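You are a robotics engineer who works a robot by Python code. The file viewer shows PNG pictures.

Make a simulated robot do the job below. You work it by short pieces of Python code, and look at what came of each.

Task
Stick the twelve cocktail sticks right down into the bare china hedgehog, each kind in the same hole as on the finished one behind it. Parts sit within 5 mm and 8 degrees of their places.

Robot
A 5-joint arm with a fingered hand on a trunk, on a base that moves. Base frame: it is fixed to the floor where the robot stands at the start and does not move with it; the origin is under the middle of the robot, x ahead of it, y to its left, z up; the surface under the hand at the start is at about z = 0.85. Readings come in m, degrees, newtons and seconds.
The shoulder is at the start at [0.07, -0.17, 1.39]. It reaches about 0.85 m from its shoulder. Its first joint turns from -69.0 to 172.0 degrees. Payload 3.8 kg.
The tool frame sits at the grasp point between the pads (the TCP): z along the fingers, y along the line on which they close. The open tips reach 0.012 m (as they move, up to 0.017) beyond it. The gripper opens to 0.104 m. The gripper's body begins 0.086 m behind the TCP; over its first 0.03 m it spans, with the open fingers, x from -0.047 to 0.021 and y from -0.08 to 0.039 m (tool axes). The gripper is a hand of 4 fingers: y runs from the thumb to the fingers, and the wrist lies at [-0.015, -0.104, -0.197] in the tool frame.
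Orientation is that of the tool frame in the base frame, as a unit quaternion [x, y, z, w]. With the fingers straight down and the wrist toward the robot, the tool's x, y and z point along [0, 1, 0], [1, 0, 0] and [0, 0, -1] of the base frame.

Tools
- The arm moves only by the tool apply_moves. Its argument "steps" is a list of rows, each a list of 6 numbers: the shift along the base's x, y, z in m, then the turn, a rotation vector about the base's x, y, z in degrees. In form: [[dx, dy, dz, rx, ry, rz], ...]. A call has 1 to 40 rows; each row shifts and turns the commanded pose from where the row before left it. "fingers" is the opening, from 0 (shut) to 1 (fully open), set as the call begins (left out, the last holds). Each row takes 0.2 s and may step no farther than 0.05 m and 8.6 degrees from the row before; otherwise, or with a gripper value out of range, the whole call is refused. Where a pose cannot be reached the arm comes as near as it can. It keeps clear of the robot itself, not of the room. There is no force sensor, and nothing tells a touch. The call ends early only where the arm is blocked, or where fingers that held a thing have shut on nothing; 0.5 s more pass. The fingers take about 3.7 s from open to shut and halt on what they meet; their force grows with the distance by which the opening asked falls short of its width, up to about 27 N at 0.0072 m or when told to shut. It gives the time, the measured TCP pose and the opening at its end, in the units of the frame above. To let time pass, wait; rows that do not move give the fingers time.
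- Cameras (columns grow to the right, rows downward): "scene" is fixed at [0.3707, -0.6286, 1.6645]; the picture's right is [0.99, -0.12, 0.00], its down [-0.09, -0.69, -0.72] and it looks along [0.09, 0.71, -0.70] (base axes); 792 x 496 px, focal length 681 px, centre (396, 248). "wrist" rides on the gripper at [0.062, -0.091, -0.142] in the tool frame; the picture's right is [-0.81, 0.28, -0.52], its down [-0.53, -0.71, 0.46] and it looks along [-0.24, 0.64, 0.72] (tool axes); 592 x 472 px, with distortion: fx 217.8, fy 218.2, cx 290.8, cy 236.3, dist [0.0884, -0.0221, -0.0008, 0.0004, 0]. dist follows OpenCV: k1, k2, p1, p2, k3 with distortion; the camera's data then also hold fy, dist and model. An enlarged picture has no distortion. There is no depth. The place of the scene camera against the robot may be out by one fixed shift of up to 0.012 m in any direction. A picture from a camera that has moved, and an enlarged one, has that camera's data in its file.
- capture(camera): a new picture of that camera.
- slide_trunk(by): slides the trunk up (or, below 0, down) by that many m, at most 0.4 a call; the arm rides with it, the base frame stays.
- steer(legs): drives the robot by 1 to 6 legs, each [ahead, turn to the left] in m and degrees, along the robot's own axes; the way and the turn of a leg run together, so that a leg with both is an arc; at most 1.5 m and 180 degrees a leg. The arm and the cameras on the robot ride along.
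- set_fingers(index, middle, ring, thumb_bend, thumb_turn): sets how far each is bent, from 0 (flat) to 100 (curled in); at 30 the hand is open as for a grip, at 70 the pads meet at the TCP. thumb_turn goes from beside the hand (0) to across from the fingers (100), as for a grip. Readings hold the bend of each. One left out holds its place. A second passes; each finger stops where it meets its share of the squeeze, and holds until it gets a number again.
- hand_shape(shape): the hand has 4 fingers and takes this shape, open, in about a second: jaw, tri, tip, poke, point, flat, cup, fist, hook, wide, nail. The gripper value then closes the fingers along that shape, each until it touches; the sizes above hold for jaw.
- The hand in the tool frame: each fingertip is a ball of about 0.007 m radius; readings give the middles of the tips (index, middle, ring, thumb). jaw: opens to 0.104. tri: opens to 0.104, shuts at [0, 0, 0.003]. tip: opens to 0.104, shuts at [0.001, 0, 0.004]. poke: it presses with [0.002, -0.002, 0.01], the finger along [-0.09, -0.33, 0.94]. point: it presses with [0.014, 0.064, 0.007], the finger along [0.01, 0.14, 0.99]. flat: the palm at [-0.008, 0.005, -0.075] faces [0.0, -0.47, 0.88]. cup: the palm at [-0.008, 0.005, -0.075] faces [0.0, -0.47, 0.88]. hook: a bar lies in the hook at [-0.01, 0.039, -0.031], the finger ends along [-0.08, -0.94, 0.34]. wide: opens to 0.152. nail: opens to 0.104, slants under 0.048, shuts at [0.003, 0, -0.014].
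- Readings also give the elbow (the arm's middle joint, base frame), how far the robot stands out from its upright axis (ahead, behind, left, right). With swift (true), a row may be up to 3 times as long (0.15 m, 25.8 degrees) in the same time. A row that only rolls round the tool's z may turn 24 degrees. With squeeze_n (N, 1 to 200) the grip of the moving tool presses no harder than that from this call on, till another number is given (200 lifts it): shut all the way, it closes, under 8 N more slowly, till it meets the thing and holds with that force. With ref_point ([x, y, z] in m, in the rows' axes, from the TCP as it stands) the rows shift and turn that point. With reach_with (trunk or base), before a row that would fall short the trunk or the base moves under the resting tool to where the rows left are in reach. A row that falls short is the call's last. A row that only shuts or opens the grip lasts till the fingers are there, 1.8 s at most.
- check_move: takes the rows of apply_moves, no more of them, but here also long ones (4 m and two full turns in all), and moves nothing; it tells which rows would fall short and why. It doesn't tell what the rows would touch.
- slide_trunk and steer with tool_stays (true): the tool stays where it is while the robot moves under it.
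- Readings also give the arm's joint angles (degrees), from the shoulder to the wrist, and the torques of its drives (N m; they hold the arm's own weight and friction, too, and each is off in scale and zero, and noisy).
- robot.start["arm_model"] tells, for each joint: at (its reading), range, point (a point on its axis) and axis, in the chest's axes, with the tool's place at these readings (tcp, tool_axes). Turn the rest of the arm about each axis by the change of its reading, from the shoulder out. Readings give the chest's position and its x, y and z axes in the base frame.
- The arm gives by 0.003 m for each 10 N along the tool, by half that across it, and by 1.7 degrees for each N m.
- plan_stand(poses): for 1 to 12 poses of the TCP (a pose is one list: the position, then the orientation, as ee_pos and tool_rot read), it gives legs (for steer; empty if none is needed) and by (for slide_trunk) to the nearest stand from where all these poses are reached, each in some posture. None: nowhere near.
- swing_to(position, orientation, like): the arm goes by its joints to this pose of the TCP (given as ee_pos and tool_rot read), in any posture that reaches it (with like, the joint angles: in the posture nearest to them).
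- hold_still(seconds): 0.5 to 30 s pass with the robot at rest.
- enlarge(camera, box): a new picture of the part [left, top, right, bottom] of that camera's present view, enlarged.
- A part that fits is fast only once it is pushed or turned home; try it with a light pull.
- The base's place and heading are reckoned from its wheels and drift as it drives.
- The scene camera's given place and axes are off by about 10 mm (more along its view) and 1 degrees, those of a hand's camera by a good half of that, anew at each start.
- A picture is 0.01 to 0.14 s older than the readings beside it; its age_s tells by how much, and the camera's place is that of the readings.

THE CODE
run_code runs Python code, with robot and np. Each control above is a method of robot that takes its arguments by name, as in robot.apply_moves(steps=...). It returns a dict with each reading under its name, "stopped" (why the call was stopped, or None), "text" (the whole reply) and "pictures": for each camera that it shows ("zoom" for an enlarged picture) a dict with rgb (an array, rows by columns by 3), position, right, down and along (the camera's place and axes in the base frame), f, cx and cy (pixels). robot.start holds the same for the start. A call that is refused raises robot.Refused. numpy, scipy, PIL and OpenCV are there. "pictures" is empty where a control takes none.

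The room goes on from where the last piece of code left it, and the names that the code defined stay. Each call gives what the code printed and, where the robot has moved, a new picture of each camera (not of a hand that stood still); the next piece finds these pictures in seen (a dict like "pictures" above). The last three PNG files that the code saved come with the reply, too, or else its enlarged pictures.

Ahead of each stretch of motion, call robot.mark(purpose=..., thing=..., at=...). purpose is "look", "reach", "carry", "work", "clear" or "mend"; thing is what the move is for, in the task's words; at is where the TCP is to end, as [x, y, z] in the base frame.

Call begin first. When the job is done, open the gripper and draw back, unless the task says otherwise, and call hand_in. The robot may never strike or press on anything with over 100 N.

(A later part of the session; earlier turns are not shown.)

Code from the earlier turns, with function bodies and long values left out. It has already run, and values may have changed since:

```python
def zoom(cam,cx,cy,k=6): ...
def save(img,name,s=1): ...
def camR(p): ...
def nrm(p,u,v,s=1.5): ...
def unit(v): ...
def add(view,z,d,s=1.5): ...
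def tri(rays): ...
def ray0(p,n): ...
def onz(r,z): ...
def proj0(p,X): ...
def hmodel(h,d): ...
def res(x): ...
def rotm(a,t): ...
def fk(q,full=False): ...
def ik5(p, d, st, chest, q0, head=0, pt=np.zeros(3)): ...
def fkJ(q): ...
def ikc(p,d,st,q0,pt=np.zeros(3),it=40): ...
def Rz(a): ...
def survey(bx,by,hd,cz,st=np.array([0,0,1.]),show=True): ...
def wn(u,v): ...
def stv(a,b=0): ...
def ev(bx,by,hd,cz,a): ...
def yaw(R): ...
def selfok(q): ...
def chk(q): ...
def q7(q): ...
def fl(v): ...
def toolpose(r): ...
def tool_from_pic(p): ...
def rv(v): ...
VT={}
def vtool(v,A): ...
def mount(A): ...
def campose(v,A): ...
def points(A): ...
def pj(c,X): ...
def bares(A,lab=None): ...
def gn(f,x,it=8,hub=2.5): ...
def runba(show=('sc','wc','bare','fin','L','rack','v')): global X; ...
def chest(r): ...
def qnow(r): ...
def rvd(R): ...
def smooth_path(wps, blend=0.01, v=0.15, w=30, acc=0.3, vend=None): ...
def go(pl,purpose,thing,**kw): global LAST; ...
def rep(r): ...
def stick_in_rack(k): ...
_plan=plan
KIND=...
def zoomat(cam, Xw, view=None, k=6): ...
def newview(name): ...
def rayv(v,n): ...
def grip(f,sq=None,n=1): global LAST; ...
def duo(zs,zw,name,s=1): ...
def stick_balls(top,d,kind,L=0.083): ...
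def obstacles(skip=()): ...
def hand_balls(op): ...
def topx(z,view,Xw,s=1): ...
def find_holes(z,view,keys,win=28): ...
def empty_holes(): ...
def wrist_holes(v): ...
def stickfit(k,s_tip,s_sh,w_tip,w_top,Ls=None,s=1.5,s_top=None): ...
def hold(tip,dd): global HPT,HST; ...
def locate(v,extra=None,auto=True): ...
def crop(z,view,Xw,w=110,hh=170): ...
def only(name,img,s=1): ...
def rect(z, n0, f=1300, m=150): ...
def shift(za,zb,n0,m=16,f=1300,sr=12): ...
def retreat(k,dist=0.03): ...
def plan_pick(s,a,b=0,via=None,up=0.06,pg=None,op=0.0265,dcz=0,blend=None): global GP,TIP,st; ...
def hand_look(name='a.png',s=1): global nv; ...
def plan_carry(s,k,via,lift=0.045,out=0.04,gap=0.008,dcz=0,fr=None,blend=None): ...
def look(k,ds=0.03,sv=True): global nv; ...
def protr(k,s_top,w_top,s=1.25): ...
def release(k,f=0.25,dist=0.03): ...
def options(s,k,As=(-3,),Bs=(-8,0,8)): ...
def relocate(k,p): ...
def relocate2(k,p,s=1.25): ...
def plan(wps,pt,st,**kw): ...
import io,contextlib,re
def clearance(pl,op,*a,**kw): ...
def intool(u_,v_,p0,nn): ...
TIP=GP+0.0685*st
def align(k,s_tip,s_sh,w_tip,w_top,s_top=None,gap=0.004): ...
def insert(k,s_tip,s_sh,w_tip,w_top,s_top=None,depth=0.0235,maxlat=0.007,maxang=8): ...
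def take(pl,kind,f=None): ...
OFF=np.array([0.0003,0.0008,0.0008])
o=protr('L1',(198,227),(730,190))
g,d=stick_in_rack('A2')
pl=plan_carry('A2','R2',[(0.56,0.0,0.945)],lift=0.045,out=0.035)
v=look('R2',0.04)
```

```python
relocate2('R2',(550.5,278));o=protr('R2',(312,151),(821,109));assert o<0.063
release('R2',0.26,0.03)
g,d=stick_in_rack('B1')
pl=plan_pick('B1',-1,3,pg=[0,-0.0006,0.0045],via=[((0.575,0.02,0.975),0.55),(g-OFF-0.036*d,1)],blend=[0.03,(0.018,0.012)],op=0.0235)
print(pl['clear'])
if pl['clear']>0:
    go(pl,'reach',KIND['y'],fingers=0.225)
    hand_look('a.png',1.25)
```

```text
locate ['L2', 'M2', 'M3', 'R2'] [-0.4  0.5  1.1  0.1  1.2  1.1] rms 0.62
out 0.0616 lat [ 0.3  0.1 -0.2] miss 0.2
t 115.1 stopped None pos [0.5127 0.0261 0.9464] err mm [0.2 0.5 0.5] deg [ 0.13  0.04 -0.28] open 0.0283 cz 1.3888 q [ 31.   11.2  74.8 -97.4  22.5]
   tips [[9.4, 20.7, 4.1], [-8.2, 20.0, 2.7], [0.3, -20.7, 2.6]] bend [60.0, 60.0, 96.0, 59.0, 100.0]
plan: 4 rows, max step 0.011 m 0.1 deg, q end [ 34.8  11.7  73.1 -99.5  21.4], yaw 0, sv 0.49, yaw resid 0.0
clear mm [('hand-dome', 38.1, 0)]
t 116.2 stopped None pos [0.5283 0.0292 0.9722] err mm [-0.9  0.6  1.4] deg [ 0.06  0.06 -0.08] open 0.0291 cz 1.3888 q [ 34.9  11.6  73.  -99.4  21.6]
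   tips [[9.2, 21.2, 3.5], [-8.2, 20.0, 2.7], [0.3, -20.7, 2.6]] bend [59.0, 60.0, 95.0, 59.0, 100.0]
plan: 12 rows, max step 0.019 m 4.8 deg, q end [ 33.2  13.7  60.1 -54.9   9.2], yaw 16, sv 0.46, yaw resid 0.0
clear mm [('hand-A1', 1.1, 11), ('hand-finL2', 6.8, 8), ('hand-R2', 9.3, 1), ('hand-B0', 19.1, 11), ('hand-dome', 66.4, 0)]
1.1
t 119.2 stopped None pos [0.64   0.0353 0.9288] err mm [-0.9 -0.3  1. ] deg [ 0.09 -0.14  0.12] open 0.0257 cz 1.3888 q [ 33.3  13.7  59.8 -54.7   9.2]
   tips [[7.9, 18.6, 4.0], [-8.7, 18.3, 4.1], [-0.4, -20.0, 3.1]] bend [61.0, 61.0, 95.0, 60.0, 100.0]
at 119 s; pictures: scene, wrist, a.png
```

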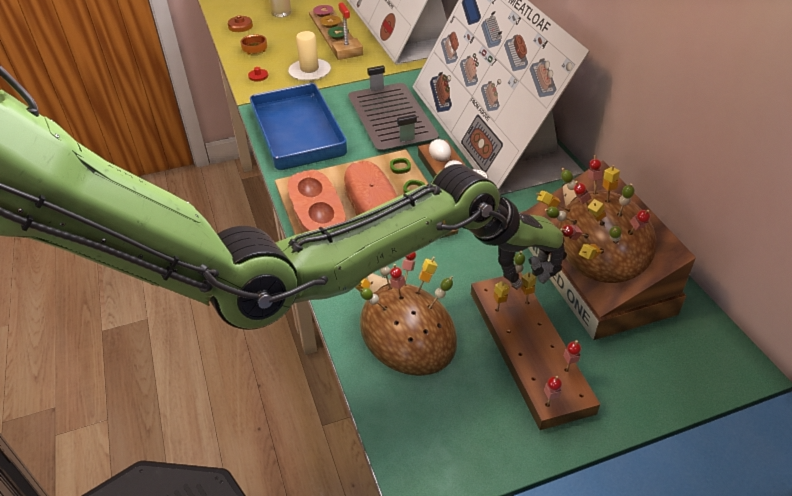

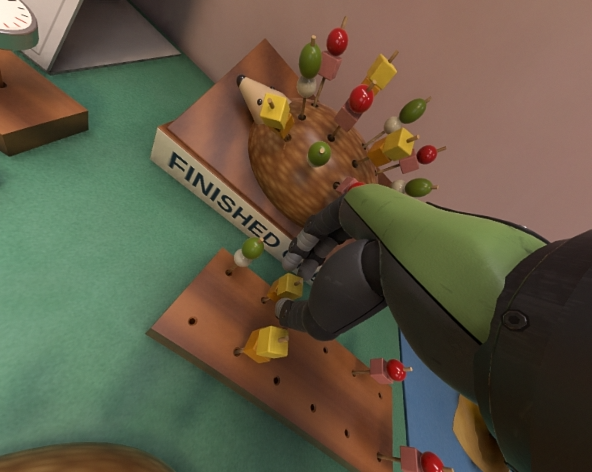

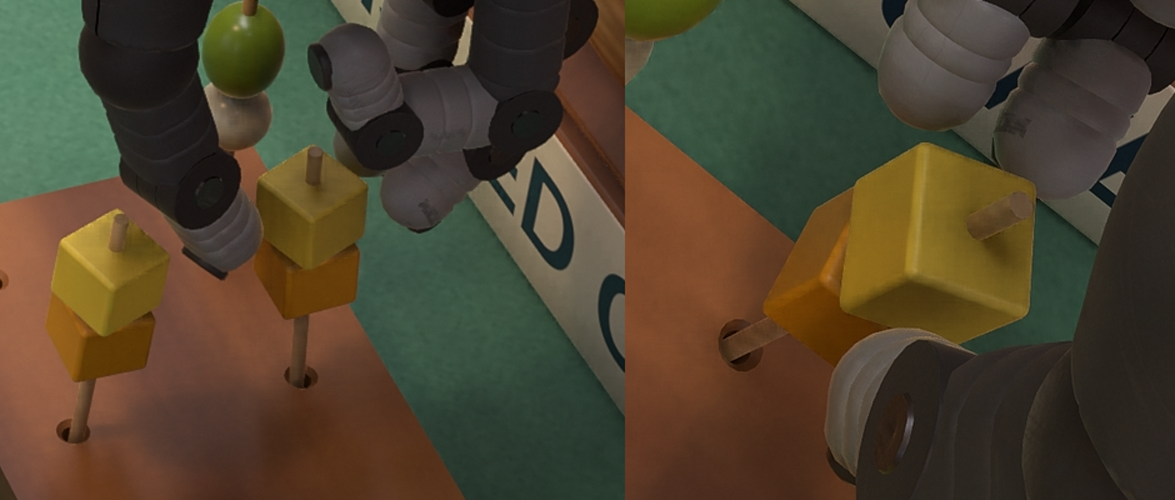

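```python
r=grip(0,8);ft=np.array(r['fingertips']);hand_look('a.png',0.75)
assert 0.019<(ft[0,1]+ft[1,1])/2-ft[3,1]<0.031 and abs(ft[0,1]-ft[1,1])<0.006
pl=plan_carry('B1','M2',[(0.618,-0.018,0.915),(0.535,-0.03,0.965)],lift=0.04,out=0.045,fr=[0.1,0.55],blend=[(0.014,0.02),0.03,0.05,(0.03,0.029)])
print(np.array([p+R@TIP for p,R in pl['poses'][:9]]))
assert pl['clear']>3
go(pl,'carry',KIND['y']);v=look('M2',0.04);locate(v)
```

```text
t 120.7 stopped None pos [0.6403 0.0354 0.9293] err mm [-0.6 -0.2  1.5] deg [ 0.09 -0.14  0.12] open 0.0105 cz 1.3888 q [ 33.3  13.7  59.8 -54.7   9.2]
   tips [[7.4, 12.0, 3.8], [-9.2, 11.9, 3.6], [-0.1, -15.2, 2.2]] bend [66.0, 66.0, 98.0, 65.0, 100.0]
plan: 16 rows, max step 0.026 m 4.2 deg, q end [  8.3  15.7 113.1 -89.4  33.4], yaw 1, sv 0.38, yaw resid -0.0
clear mm [('hand-finL2', 6.0, 3), ('hand-A1', 6.5, 0), ('hand-B0', 18.2, 0), ('hand-finL3', 19.8, 2), ('stick-dome', 24.3, 13)]
[[ 0.6432  0.0322  0.8549]
 [ 0.643   0.0324  0.8613]
 [ 0.6427  0.0326  0.8712]
 [ 0.6424  0.0328  0.8811]
 [ 0.6399  0.0283  0.8935]
 [ 0.6312  0.0101  0.9039]
 [ 0.6182 -0.0095  0.9139]
 [ 0.5992 -0.0203  0.9263]
 [ 0.578  -0.0238  0.9391]]
t 124.4 stopped None pos [0.4675 0.0026 0.9905] err mm [-2.2  0.7  0.4] deg [-0.04  0.4  -0.18] open 0.0125 cz 1.3888 q [  8.6  15.5 112.9 -89.8  33.3]
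   tips [[6.8, 11.0, 3.2], [-9.2, 11.9, 3.6], [-0.1, -15.2, 2.2]] bend [68.0, 67.0, 100.0, 64.0, 100.0]
locate ['L2', 'L3'] [ 0.6  1.  -0.6  1.  -0.2 -0.1] rms 0.64
at 124 s; pictures: scene, wrist, a.png, s.png, w.png
```

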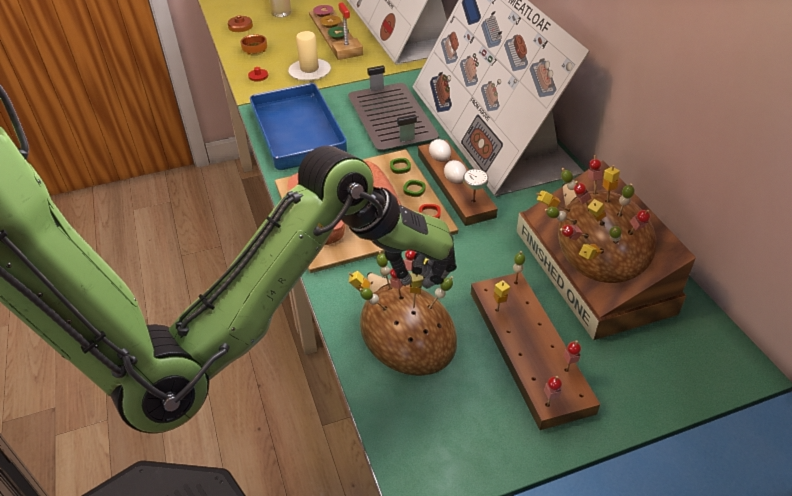

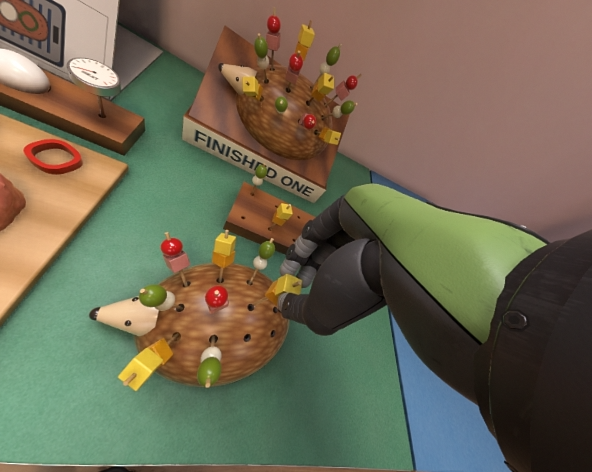

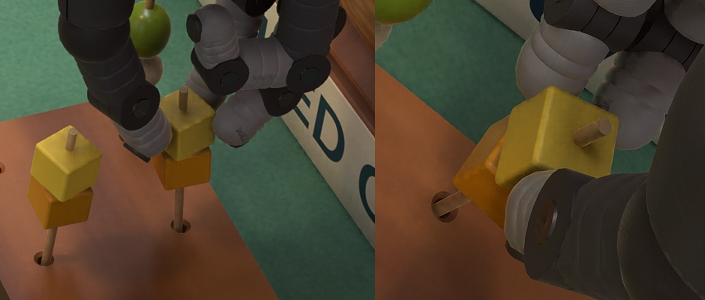

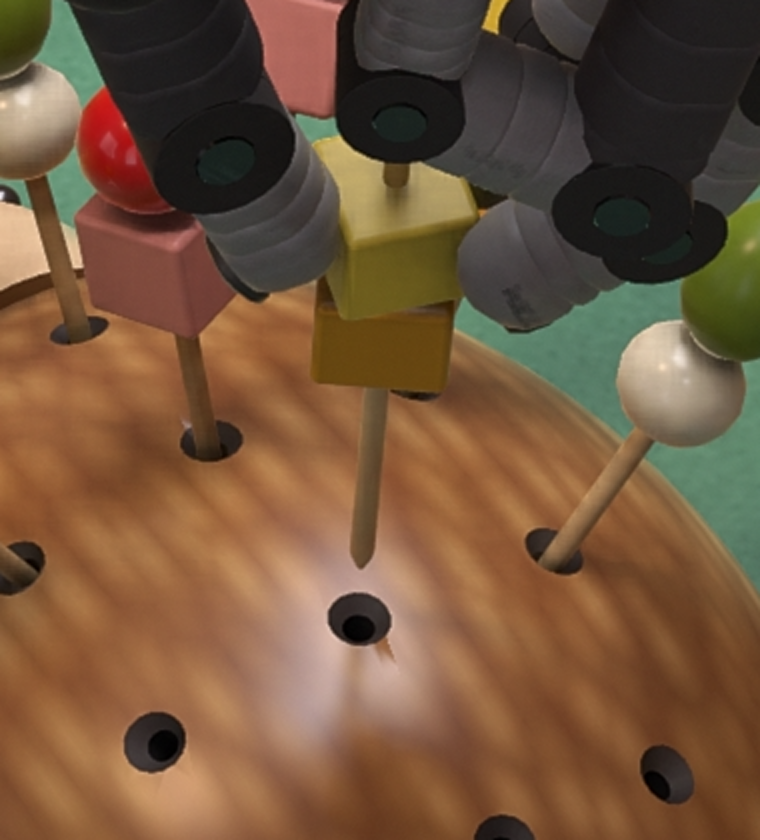

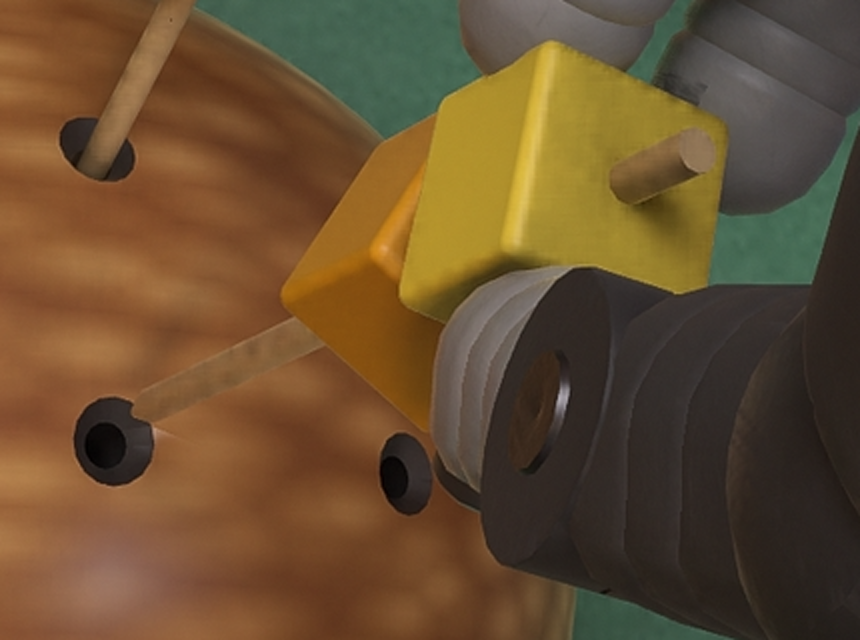

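```python
VT.pop(v,None);locate(v,dict(M2=(114.5*.75,441.5*.75),M3=(405.5*.75,473.5*.75)))
insert('M2',(361,567),(396.5,175),(134,412),(698,151))
```

```text
locate ['L2', 'M2', 'L3', 'M3'] [ 0.6  1.  -0.4  0.9 -0.2 -0.5] rms 0.58
res [ 0.2 -0.7 -0.7 -0.6 -0.4 -0.4  0.4  0.7] len 0.0836 gap 0.0082 lat mm [-0.01  1.87  0.21] angle 0.66
in tool tip [ 0.0057 -0.0018  0.0735] dir [ 0.0631 -0.0029  0.998 ] item [ 0.0013 -0.0016  0.0047] true-cmd [-0.12  0.36  1.61] [-0.11  0.43 -0.01]
plan: 7 rows, max step 0.005 m 0.5 deg, q end [  6.3  14.7 109.  -83.   31.1], yaw 3, sv 0.37, yaw resid 0.0
clear mm [('hand-R2', 4.7, 6), ('hand-dome', 38.8, 6)]
t 126.2 stopped None pos [0.4682 0.0042 0.9618] err mm [-0.5 -0.1  3.3] deg [ 0.16 -0.03 -0.17] open 0.0128 cz 1.3889 q [  6.6  14.6 108.8 -83.1  31.2]
   tips [[6.8, 11.0, 3.2], [-9.2, 11.9, 3.6], [-0.3, -15.3, 2.4]] bend [68.0, 67.0, 100.0, 64.0, 100.0]
torques [4.95, 2.75, 0.11, 4.02, -0.04, 0.54, 0.0]
at 126 s; pictures: scene, wrist, a.png
```

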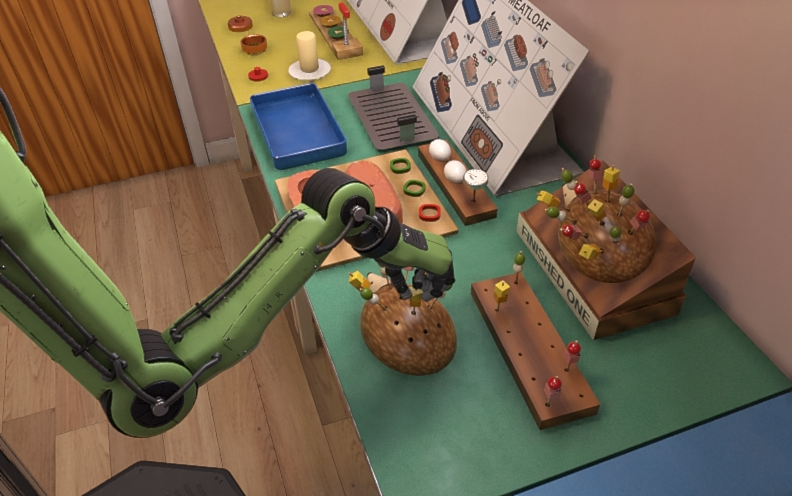

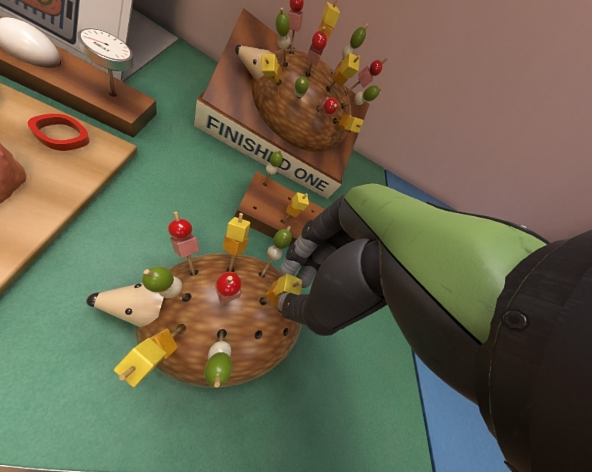

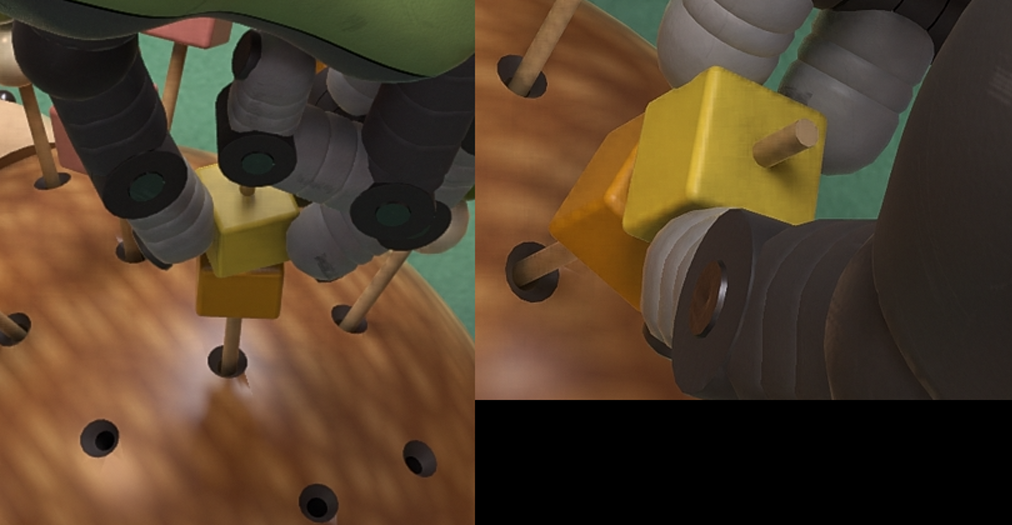

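```python
relocate2('M2',(532.5,272));o=protr('M2',(247,191),(766,154));assert o<0.056
release('M2',0.25,0.033)
pl=plan_pick('A5',-5,0,pg=[0,0.0005,0.0033],up=0.055)
take(pl,'r')
pl=plan_carry('A5','L2',[(0.52,-0.095,0.945)],lift=0.045,out=0.035,fr=[0.45])
assert pl['clear']>3
go(pl,'carry',KIND['r']);v=look('L2',0.04);locate(v)
```

```text
locate ['L2', 'L3', 'M2'] [ 1.6 -1.   0.4 -0.  -0.3  0.4] rms 0.75
out 0.0537 lat [0.6 0.4 0. ] miss 0.24
t 127.5 stopped None pos [0.468  0.004  0.9594] err mm [-0.7 -0.3  0.9] deg [ 0.16 -0.03 -0.17] open 0.0265 cz 1.3888 q [  6.5  14.6 108.7 -83.   31.3]
   tips [[9.8, 19.8, 4.0], [-8.8, 19.6, 3.4], [0.6, -20.1, 3.5]] bend [60.0, 60.0, 96.0, 60.0, 100.0]
plan: 4 rows, max step 0.012 m 1.1 deg, q end [  8.8  16.1 112.8 -90.4  33.7], yaw -0, sv 0.42, yaw resid -0.0
clear mm [('hand-R2', 5.7, 0), ('hand-dome', 40.0, 0)]
t 128.6 stopped None pos [ 0.4698 -0.0024  0.9926] err mm [-1.7 -0.3  1.7] deg [ 0.09 -0.16 -0.07] open 0.0269 cz 1.3888 q [  8.7  16.1 112.8 -90.2  33.9]
   tips [[9.8, 19.8, 4.0], [-8.8, 19.6, 3.4], [0.6, -20.1, 3.5]] bend [60.0, 60.0, 95.0, 60.0, 100.0]
plan: 14 rows, max step 0.027 m 4.2 deg, q end [ 19.7  29.8  73.2 -67.1  47.6], yaw -21, sv 0.48, yaw resid -0.0
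clear mm [('hand-M2', 15.5, 0), ('hand-dome', 71.9, 0)]
t 131.8 stopped None pos [ 0.6197 -0.1486  0.9271] err mm [-2.6 -0.2 -0.1] deg [ 0.19  0.17 -0.03] open 0.0269 cz 1.3888 q [ 19.7  29.7  73.3 -67.3  47.7]
   tips [[9.8, 19.8, 4.0], [-8.8, 19.6, 3.4], [0.6, -20.1, 3.5]] bend [60.0, 60.0, 95.0, 60.0, 100.0]
t 133.5 stopped None pos [ 0.6197 -0.1488  0.9273] err mm [-2.6 -0.4  0.1] deg [ 0.19  0.17 -0.03] open 0.0101 cz 1.3888 q [ 19.7  29.7  73.3 -67.3  47.7]
   tips [[7.8, 13.7, 4.1], [-8.9, 8.0, 2.9], [-0.3, -13.0, 2.8]] bend [64.0, 70.0, 99.0, 66.0, 100.0]
plan: 18 rows, max step 0.024 m 12.9 deg, q end [-26.6  30.  118.9 -20.8  29.3], yaw 34, sv 0.17, yaw resid 0.0
plan: 25 rows, max step 0.015 m 8.2 deg, q end [-26.6  30.  118.9 -20.8  29.3], yaw 34, sv 0.17, yaw resid 0.0
clear mm [('stick-dome', 24.2, 22), ('hand-dome', 146.3, 0)]
t 138.9 stopped None pos [ 0.4045 -0.0227  0.9739] err mm [-2.6 -0.2 -0.5] deg [0.5  0.13 0.02] open 0.007 cz 1.3888 q [-26.6  29.9 118.4 -20.   29.5]
   tips [[7.8, 13.7, 4.1], [-9.6, 8.2, 4.2], [-0.3, -13.0, 2.8]] bend [64.0, 70.0, 100.0, 67.0, 100.0]
locate ['L2', 'L3'] [ 1.3  1.7  1.2  1.5 -0.5  0.4] rms 1.13
at 139 s; pictures: scene, wrist, a.png, s.png, w.png
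```

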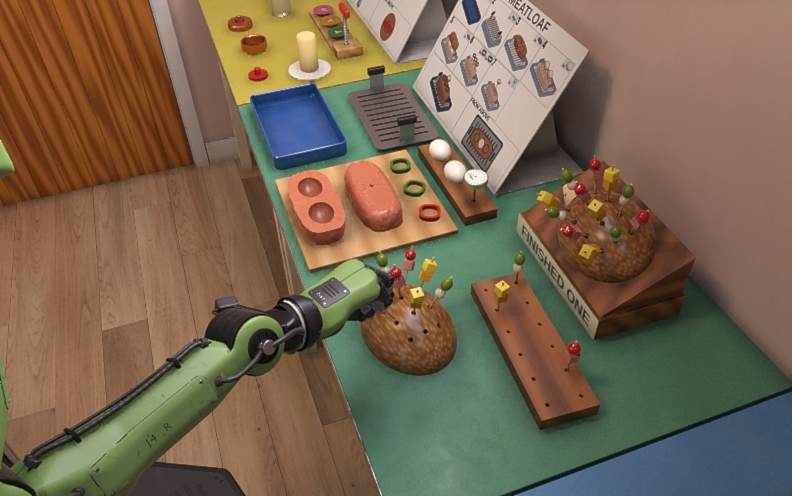

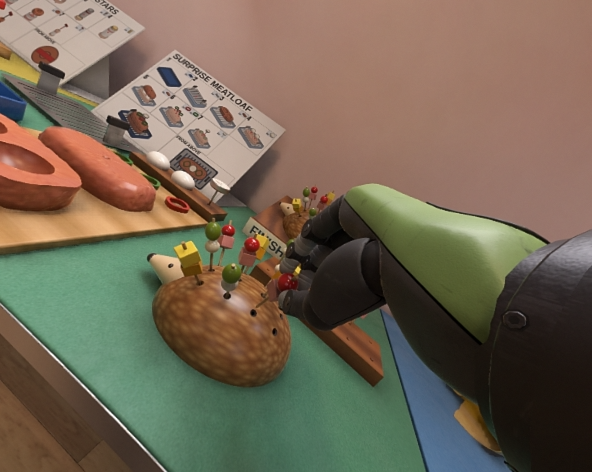

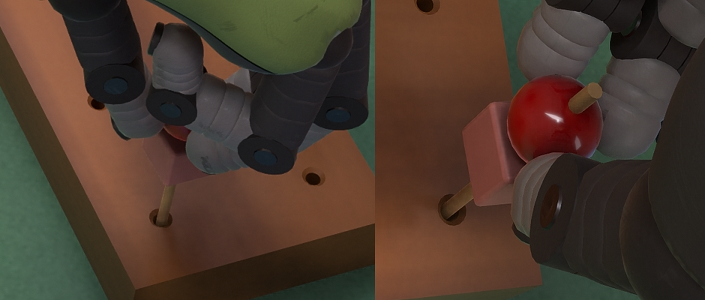

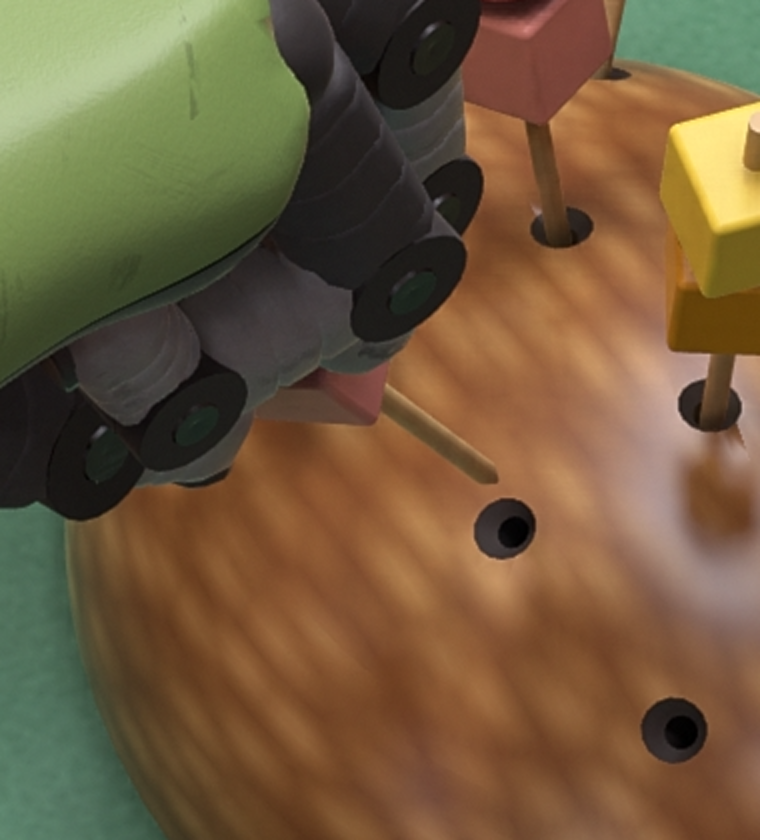

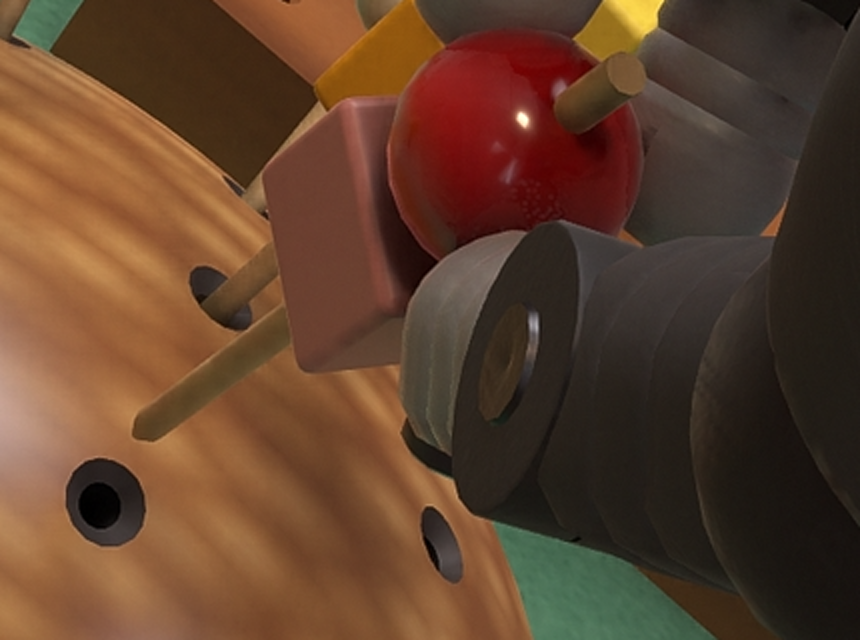

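```python
insert('L2',(496,480),(392,401),(136,434),(626,75))
```

```text
res [-0.  -0.3 -0.1 -0.3  0.4 -0.   0.   0. ] len 0.0835 gap 0.0065 lat mm [1.67 3.16 1.75] angle 2.40
in tool tip [ 0.0012 -0.0023  0.0741] dir [-0.029  -0.0553  0.998 ] item [0.0032 0.0015 0.0054] true-cmd [-0.49 -0.    0.9 ] [ 0.35  0.07 -0.02]
plan: 8 rows, max step 0.005 m 2.3 deg, q end [-23.   24.9 113.5 -22.   30.5], yaw 26, sv 0.34, yaw resid 0.0
clear mm [('hand-M2', 8.7, 7), ('hand-dome', 39.3, 7)]
t 141.0 stopped None pos [ 0.4178 -0.0166  0.9483] err mm [-1.5  0.8  1. ] deg [-0.07 -0.04 -0.22] open 0.0073 cz 1.3888 q [-22.7  24.5 113.4 -22.3  30.1]
   tips [[7.8, 13.7, 4.1], [-9.6, 8.2, 4.2], [-1.1, -12.3, 3.0]] bend [64.0, 69.0, 100.0, 67.0, 100.0]
torques [-0.06, 4.12, 0.19, 4.0, 0.01, 1.12, 0.12]
at 141 s; pictures: scene, wrist, a.png
```

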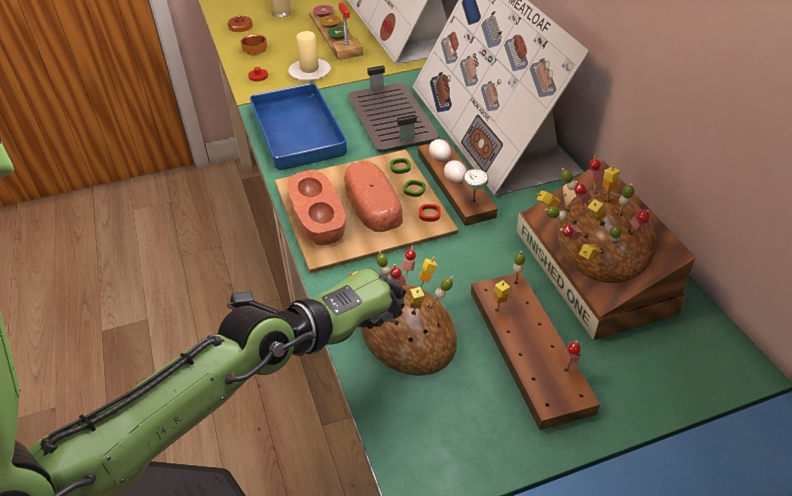

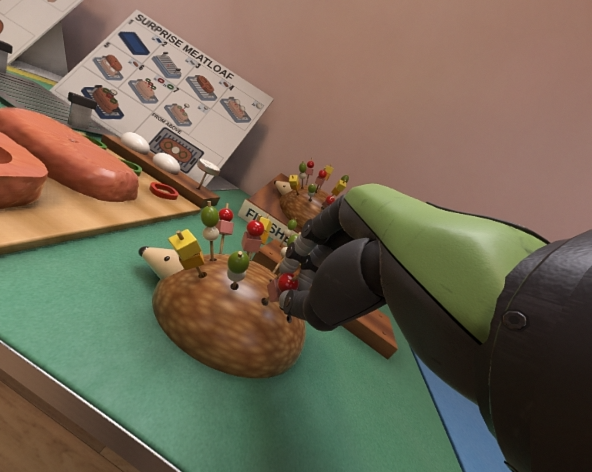

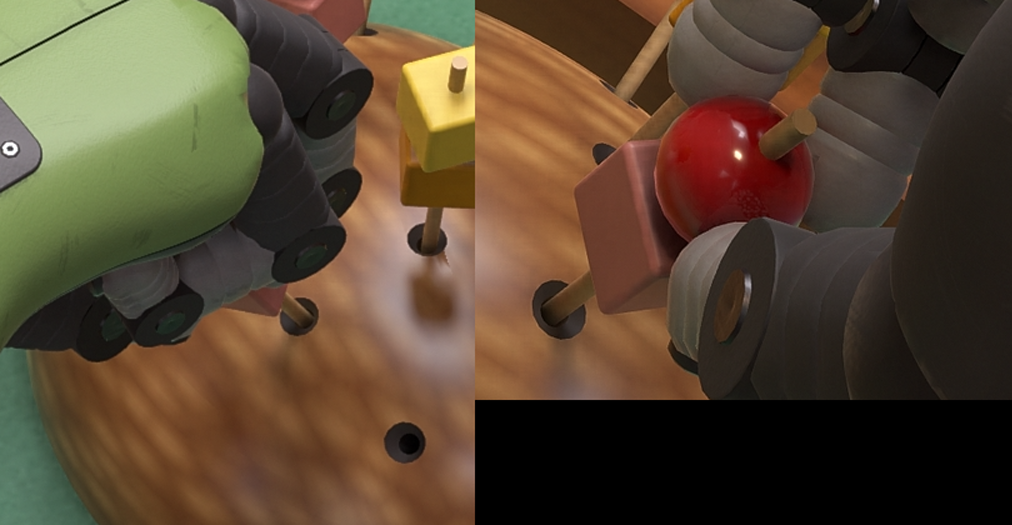

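```python
relocate2('L2',(559,310));o=protr('L2',None,(805,122));assert o<0.0635
release('L2',0.27,0.03)
options('B4','R3',(-5,),(0,));options('B0','M3',(-8,-13,-18),(0,5));options('A1','L3',(-3,),(0,5))
v=look('L2',0.03,1.25)
```

```text
locate ['L2'] [ 1.1  1.9  2.1  0.7 -0.6  0.1] rms 1.35
out 0.0626 lat [0.  0.6 0.2] miss 1.34
t 142.2 stopped None pos [ 0.4183 -0.0169  0.9476] err mm [-1.   0.5  0.3] deg [-0.07 -0.04 -0.22] open 0.0263 cz 1.3888 q [-22.7  24.4 113.4 -22.2  30. ]
   tips [[9.7, 21.0, 3.9], [-8.5, 21.2, 4.9], [-0.1, -21.6, 3.4]] bend [59.0, 59.0, 96.0, 60.0, 100.0]
plan: 4 rows, max step 0.011 m 1.5 deg, q end [-26.9  31.1 119.5 -23.2  33.5], yaw 31, sv 0.36, yaw resid -0.0
clear mm [('hand-M2', 9.7, 0), ('hand-dome', 40.4, 0)]
t 144.1 stopped None pos [ 0.4048 -0.026   0.9723] err mm [-0.9  1.5  0.1] deg [ 0.04 -0.12 -0.14] open 0.0271 cz 1.3888 q [-26.7  30.4 119.3 -23.1  32.8]
   tips [[9.7, 21.0, 3.9], [-8.5, 21.2, 4.9], [-0.1, -21.6, 3.4]] bend [59.0, 59.0, 95.0, 60.0, 100.0]
B4 a -5 b 0 [ 31.  25.  59. -58.  35.] yaw -11 0.43 clear mm [('hand-dome', 147.8, 0)]
     R3 [  40.   17.   64. -106.   47.] yaw -33 0.4      R3 [  34.   15.   67. -102.   49.] yaw -32 0.41  clear mm [('hand-R2', 13.4, 0), ('hand-dome', 39.6, 0)]
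B0 a -8 b 0 [ 35.  10.  58. -51.  10.] yaw 18 0.46 clear mm [('hand-finL1', -2.8, 0), ('hand-finL2', 8.1, 0), ('hand-dome', 106.9, 0)]
     M3 [  15.   22.  106. -107.   76.] yaw -45 0.24      M3 [  7.  20. 105. -91.  69.] yaw -33 0.27  clear mm [('hand-M2', 10.2, 0), ('hand-dome', 38.1, 0)]
B0 a -8 b 5 [ 35.  10.  57. -51.   2.] yaw 24 0.46 clear mm [('hand-finL1', -5.0, 0), ('hand-finL2', 9.1, 0), ('hand-finL0', 17.7, 0), ('hand-dome', 106.7, 0)]
     M3 [  15.   22.  106. -106.   68.] yaw -38 0.25      M3 [  8.  19. 105. -90.  62.] yaw -26 0.27  clear mm [('hand-M2', 12.0, 0), ('hand-dome', 38.3, 0)]
B0 a -13 b 0 [ 31.  11.  61. -46.  10.] yaw 19 0.52 clear mm [('hand-finL1', -0.5, 0), ('hand-finL2', 9.9, 0), ('hand-dome', 101.5, 0)]
     M3 [  8.  24. 113. -96.  69.] yaw -32 0.29      M3 [  1.  21. 109. -78.  63.] yaw -21 0.3  clear mm [('hand-M2', 14.8, 0), ('hand-dome', 36.5, 0)]
B0 a -13 b 5 [ 31.  10.  61. -46.   3.] yaw 25 0.51 clear mm [('hand-finL1', -2.8, 0), ('hand-finL2', 10.9, 0), ('hand-dome', 101.5, 0)]
     M3 [  8.  24. 112. -95.  62.] yaw -26 0.3      M3 [  2.  21. 109. -78.  56.] yaw -16 0.3  clear mm [('hand-M2', 16.7, 0), ('hand-dome', 36.6, 0)]
B0 a -18 b 0 [ 28.  11.  64. -41.  10.] yaw 20 0.55 clear mm [('hand-finL1', 2.0, 0), ('hand-finL2', 12.1, 0), ('hand-dome', 96.4, 0)]
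     M3 [  1.  26. 116. -83.  66.] yaw -22 0.29      M3 [ -5.  23. 111. -65.  60.] yaw -13 0.3  clear mm [('hand-M2', 17.8, 0), ('hand-dome', 34.8, 0)]
B0 a -18 b 5 [ 28.  11.  64. -41.   3.] yaw 25 0.55 clear mm [('hand-finL1', 0.5, 0), ('hand-finL2', 13.0, 0), ('hand-dome', 96.3, 0)]
     M3 [  1.  26. 116. -82.  59.] yaw -17 0.29      M3 [ -4.  23. 110. -65.  54.] yaw -8 0.3  clear mm [('hand-M2', 19.7, 0), ('hand-dome', 35.0, 0)]
A1 a -3 b 0 [ 25.  15.  74. -65.  25.] yaw 4 0.53 clear mm [('hand-dome', 65.0, 0)]
     L3 [-32.  52. 108.   4.  56.] yaw 38 0.24      L3 [-24.  33. 107. -16.  58.] yaw 9 0.22  clear mm [('hand-dome', 40.3, 0)]
A1 a -3 b 5 [ 26.  14.  74. -64.  17.] yaw 11 0.54 clear mm [('hand-dome', 65.1, 0)]
     L3 [-32.  52. 108.   4.  47.] yaw 46 0.24      L3 [-24.  33. 108. -16.  50.] yaw 16 0.22  clear mm [('hand-dome', 40.5, 0)]
at 144 s; pictures: scene, wrist, a.png
```

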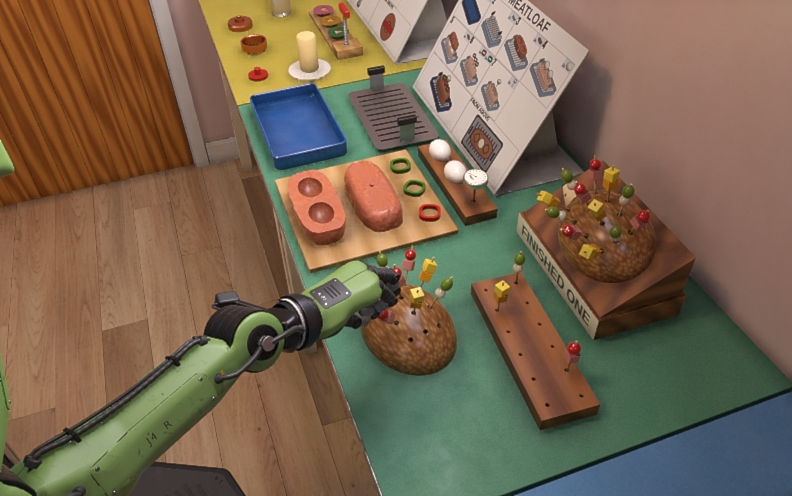

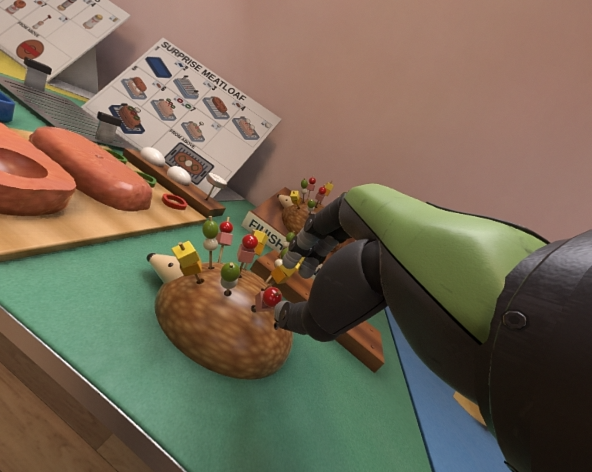

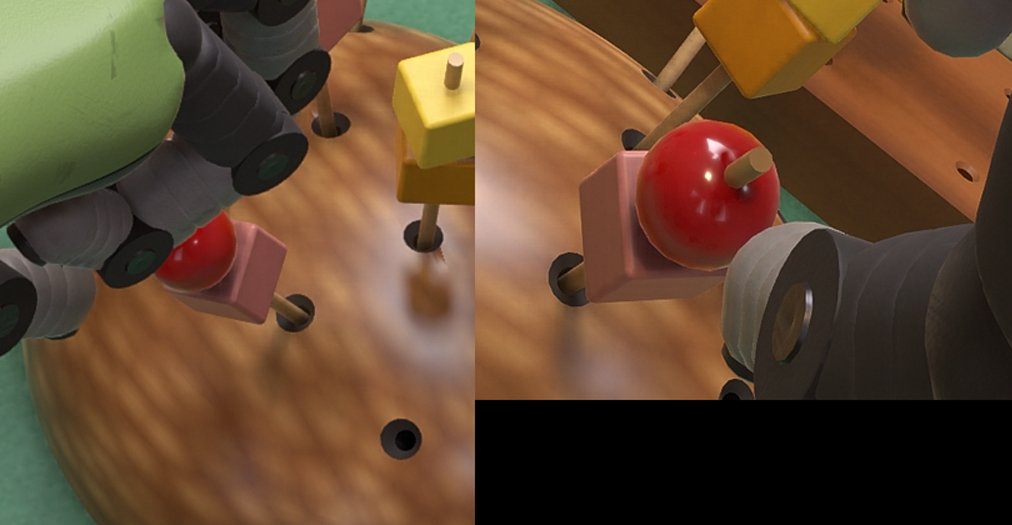

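```python
def best(fn,cands):
    global plan
    keep=plan;res=[]
    plan=lambda wps,pt,st,**kw:_plan(wps,pt,st,check=False,**kw)
    try:
        for c_ in cands:
            try:
                with contextlib.redirect_stdout(io.StringIO()): pl=fn(*c_)
            except Exception as e: continue
            a=np.linalg.norm(np.array(pl['rows'])[:,3:],axis=1);res.append((round(a.sum()+3*a.max()+(1000 if pl['clear']<5 else 0)),pl['clear'],c_))
    finally: plan=keep
    res.sort();print(res[:2],res[-1]);return fn(*res[0][2])
OFF=np.array([0.0,0.0005,0.0008])
g,d=stick_in_rack('B4')
pl=best(lambda f1,f2:plan_pick('B4',-5,0,pg=[0,0.0005,0.0033],via=[((0.41,-0.045,1.0),f1),((0.54,-0.07,1.0),f2),(g-OFF-0.055*d,1)],blend=[0.025,0.06,(0.035,0.026)]),[(a,b) for a in (0,0.1,0.25) for b in (0.2,0.4,0.6,0.8)])
take(pl,'r')
pl=best(lambda f:plan_carry('B4','R3',[(0.59,-0.055,0.935)],lift=0.045,out=0.035,fr=[f]),[(0.3,),(0.5,),(0.7,)])
assert pl['clear']>3
go(pl,'carry',KIND['r']);v=look('R3',0.04);locate(v)
```

```text
[(88, 14.1, (0.25, 0.2)), (89, 14.2, (0.25, 0.4))] (109, 14.5, (0, 0.8))
plan: 19 rows, max step 0.027 m 7.0 deg, q end [ 30.8  24.9  58.4 -58.   34.9], yaw -11, sv 0.24, yaw resid -0.0
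clear mm [('hand-L2', 14.1, 0), ('hand-dome', 70.7, 0)]
t 149.1 stopped None pos [ 0.6652 -0.096   0.927 ] err mm [-0.2  1.1  0. ] deg [ 0.18  0.15 -0.12] open 0.0271 cz 1.3888 q [ 31.3  24.8  57.7 -57.9  34.9]
   tips [[9.7, 21.0, 3.9], [-8.5, 21.2, 4.9], [-0.1, -21.6, 3.4]] bend [59.0, 59.0, 95.0, 60.0, 100.0]
t 150.6 stopped None pos [ 0.6653 -0.0959  0.9272] err mm [-0.1  1.2  0.2] deg [ 0.18  0.15 -0.12] open 0.0104 cz 1.3888 q [ 31.3  24.8  57.7 -57.9  34.9]
   tips [[9.0, 9.6, 4.2], [-9.3, 12.5, 2.7], [0.1, -13.7, 2.5]] bend [68.0, 66.0, 98.0, 65.0, 100.0]
[(49, 24.1, (0.5,)), (51, 24.3, (0.3,))] (51, 24.4, (0.7,))
plan: 17 rows, max step 0.015 m 3.7 deg, q end [  37.6   16.5   64.6 -103.9   47.9], yaw -33, sv 0.35, yaw resid -0.0
clear mm [('stick-dome', 24.1, 14), ('hand-dome', 148.8, 0)]
t 154.4 stopped None pos [ 0.5421 -0.0184  0.9625] err mm [-0.1  0.4  0.1] deg [ 0.16 -0.01  0.03] open 0.0076 cz 1.3888 q [  37.8   16.4   64.3 -103.7   47.8]
   tips [[9.3, 9.3, 4.6], [-8.8, 11.9, 4.3], [0.8, -14.2, 3.5]] bend [67.0, 66.0, 100.0, 66.0, 100.0]
locate ['M3', 'R3'] [-0.7  1.2 -0.2  0.5  0.2 -0.3] rms 0.55
at 154 s; pictures: scene, wrist, a.png, s.png, w.png
```

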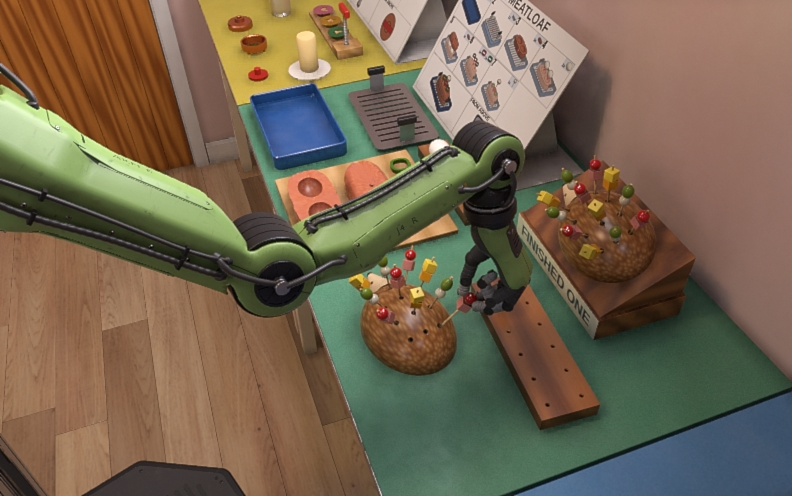

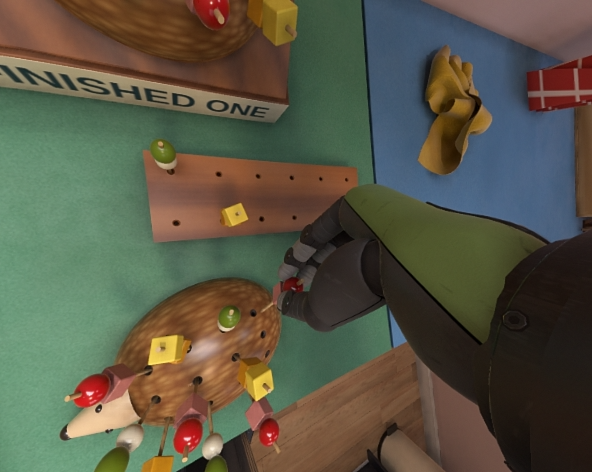

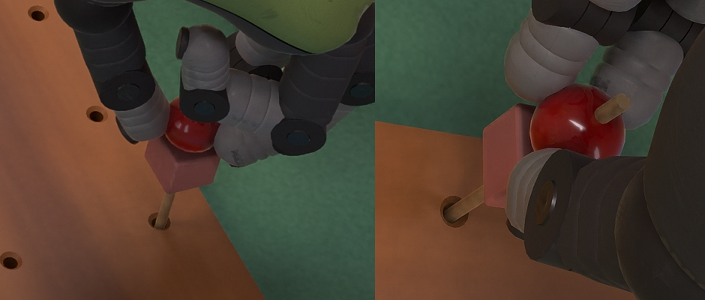

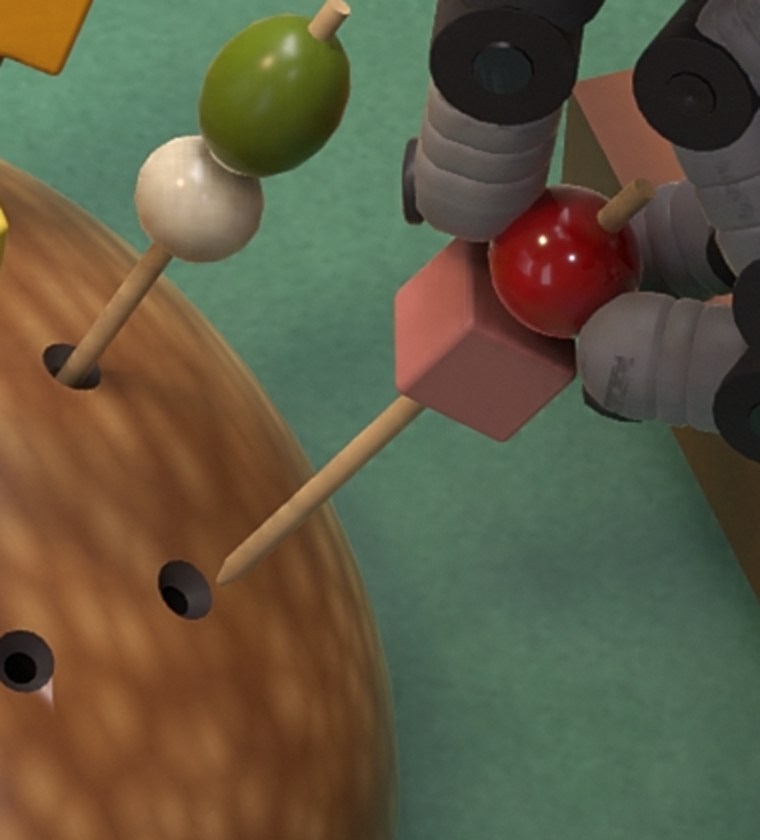

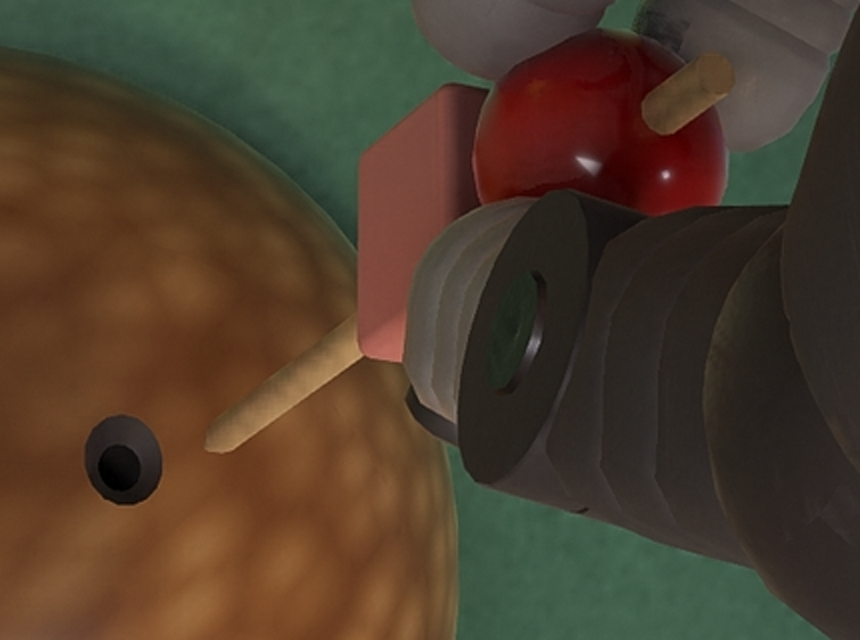

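```python
insert('R3',(219,580),(408,408),(208,445),(717,74),s_top=(645,189))
```

```text
res [ 0.6  0.2 -0.6  0.3  0.7 -0.2  0.2  0.1 -0.5  0.3] len 0.0836 gap 0.0084 lat mm [-1.41 -4.02  0.24] angle 2.40
in tool tip [-0.0044 -0.0052  0.0716] dir [-0.0403 -0.0723  0.9966] item [-0.0016 -0.0002  0.003 ] true-cmd [-0.07  0.49  1.34] [0.18 0.11 0.12]
plan: 8 rows, max step 0.005 m 1.9 deg, q end [  34.2   15.3   65.8 -102.3   53. ], yaw -36, sv 0.35, yaw resid 0.0
clear mm [('hand-R2', 11.6, 7), ('hand-dome', 36.5, 7)]
t 156.5 stopped None pos [ 0.5265 -0.0115  0.9378] err mm [0.7 1.8 2.2] deg [ 0.23  0.04 -0.01] open 0.0076 cz 1.3889 q [  34.6   15.2   65.3 -102.2   52.9]
   tips [[9.3, 9.3, 4.6], [-8.8, 11.9, 4.3], [1.3, -13.1, 3.0]] bend [67.0, 66.0, 100.0, 66.0, 100.0]
torques [7.39, 1.72, 0.05, 2.94, -0.01, -0.21, 0.03]
at 156 s; pictures: scene, wrist, a.png
```

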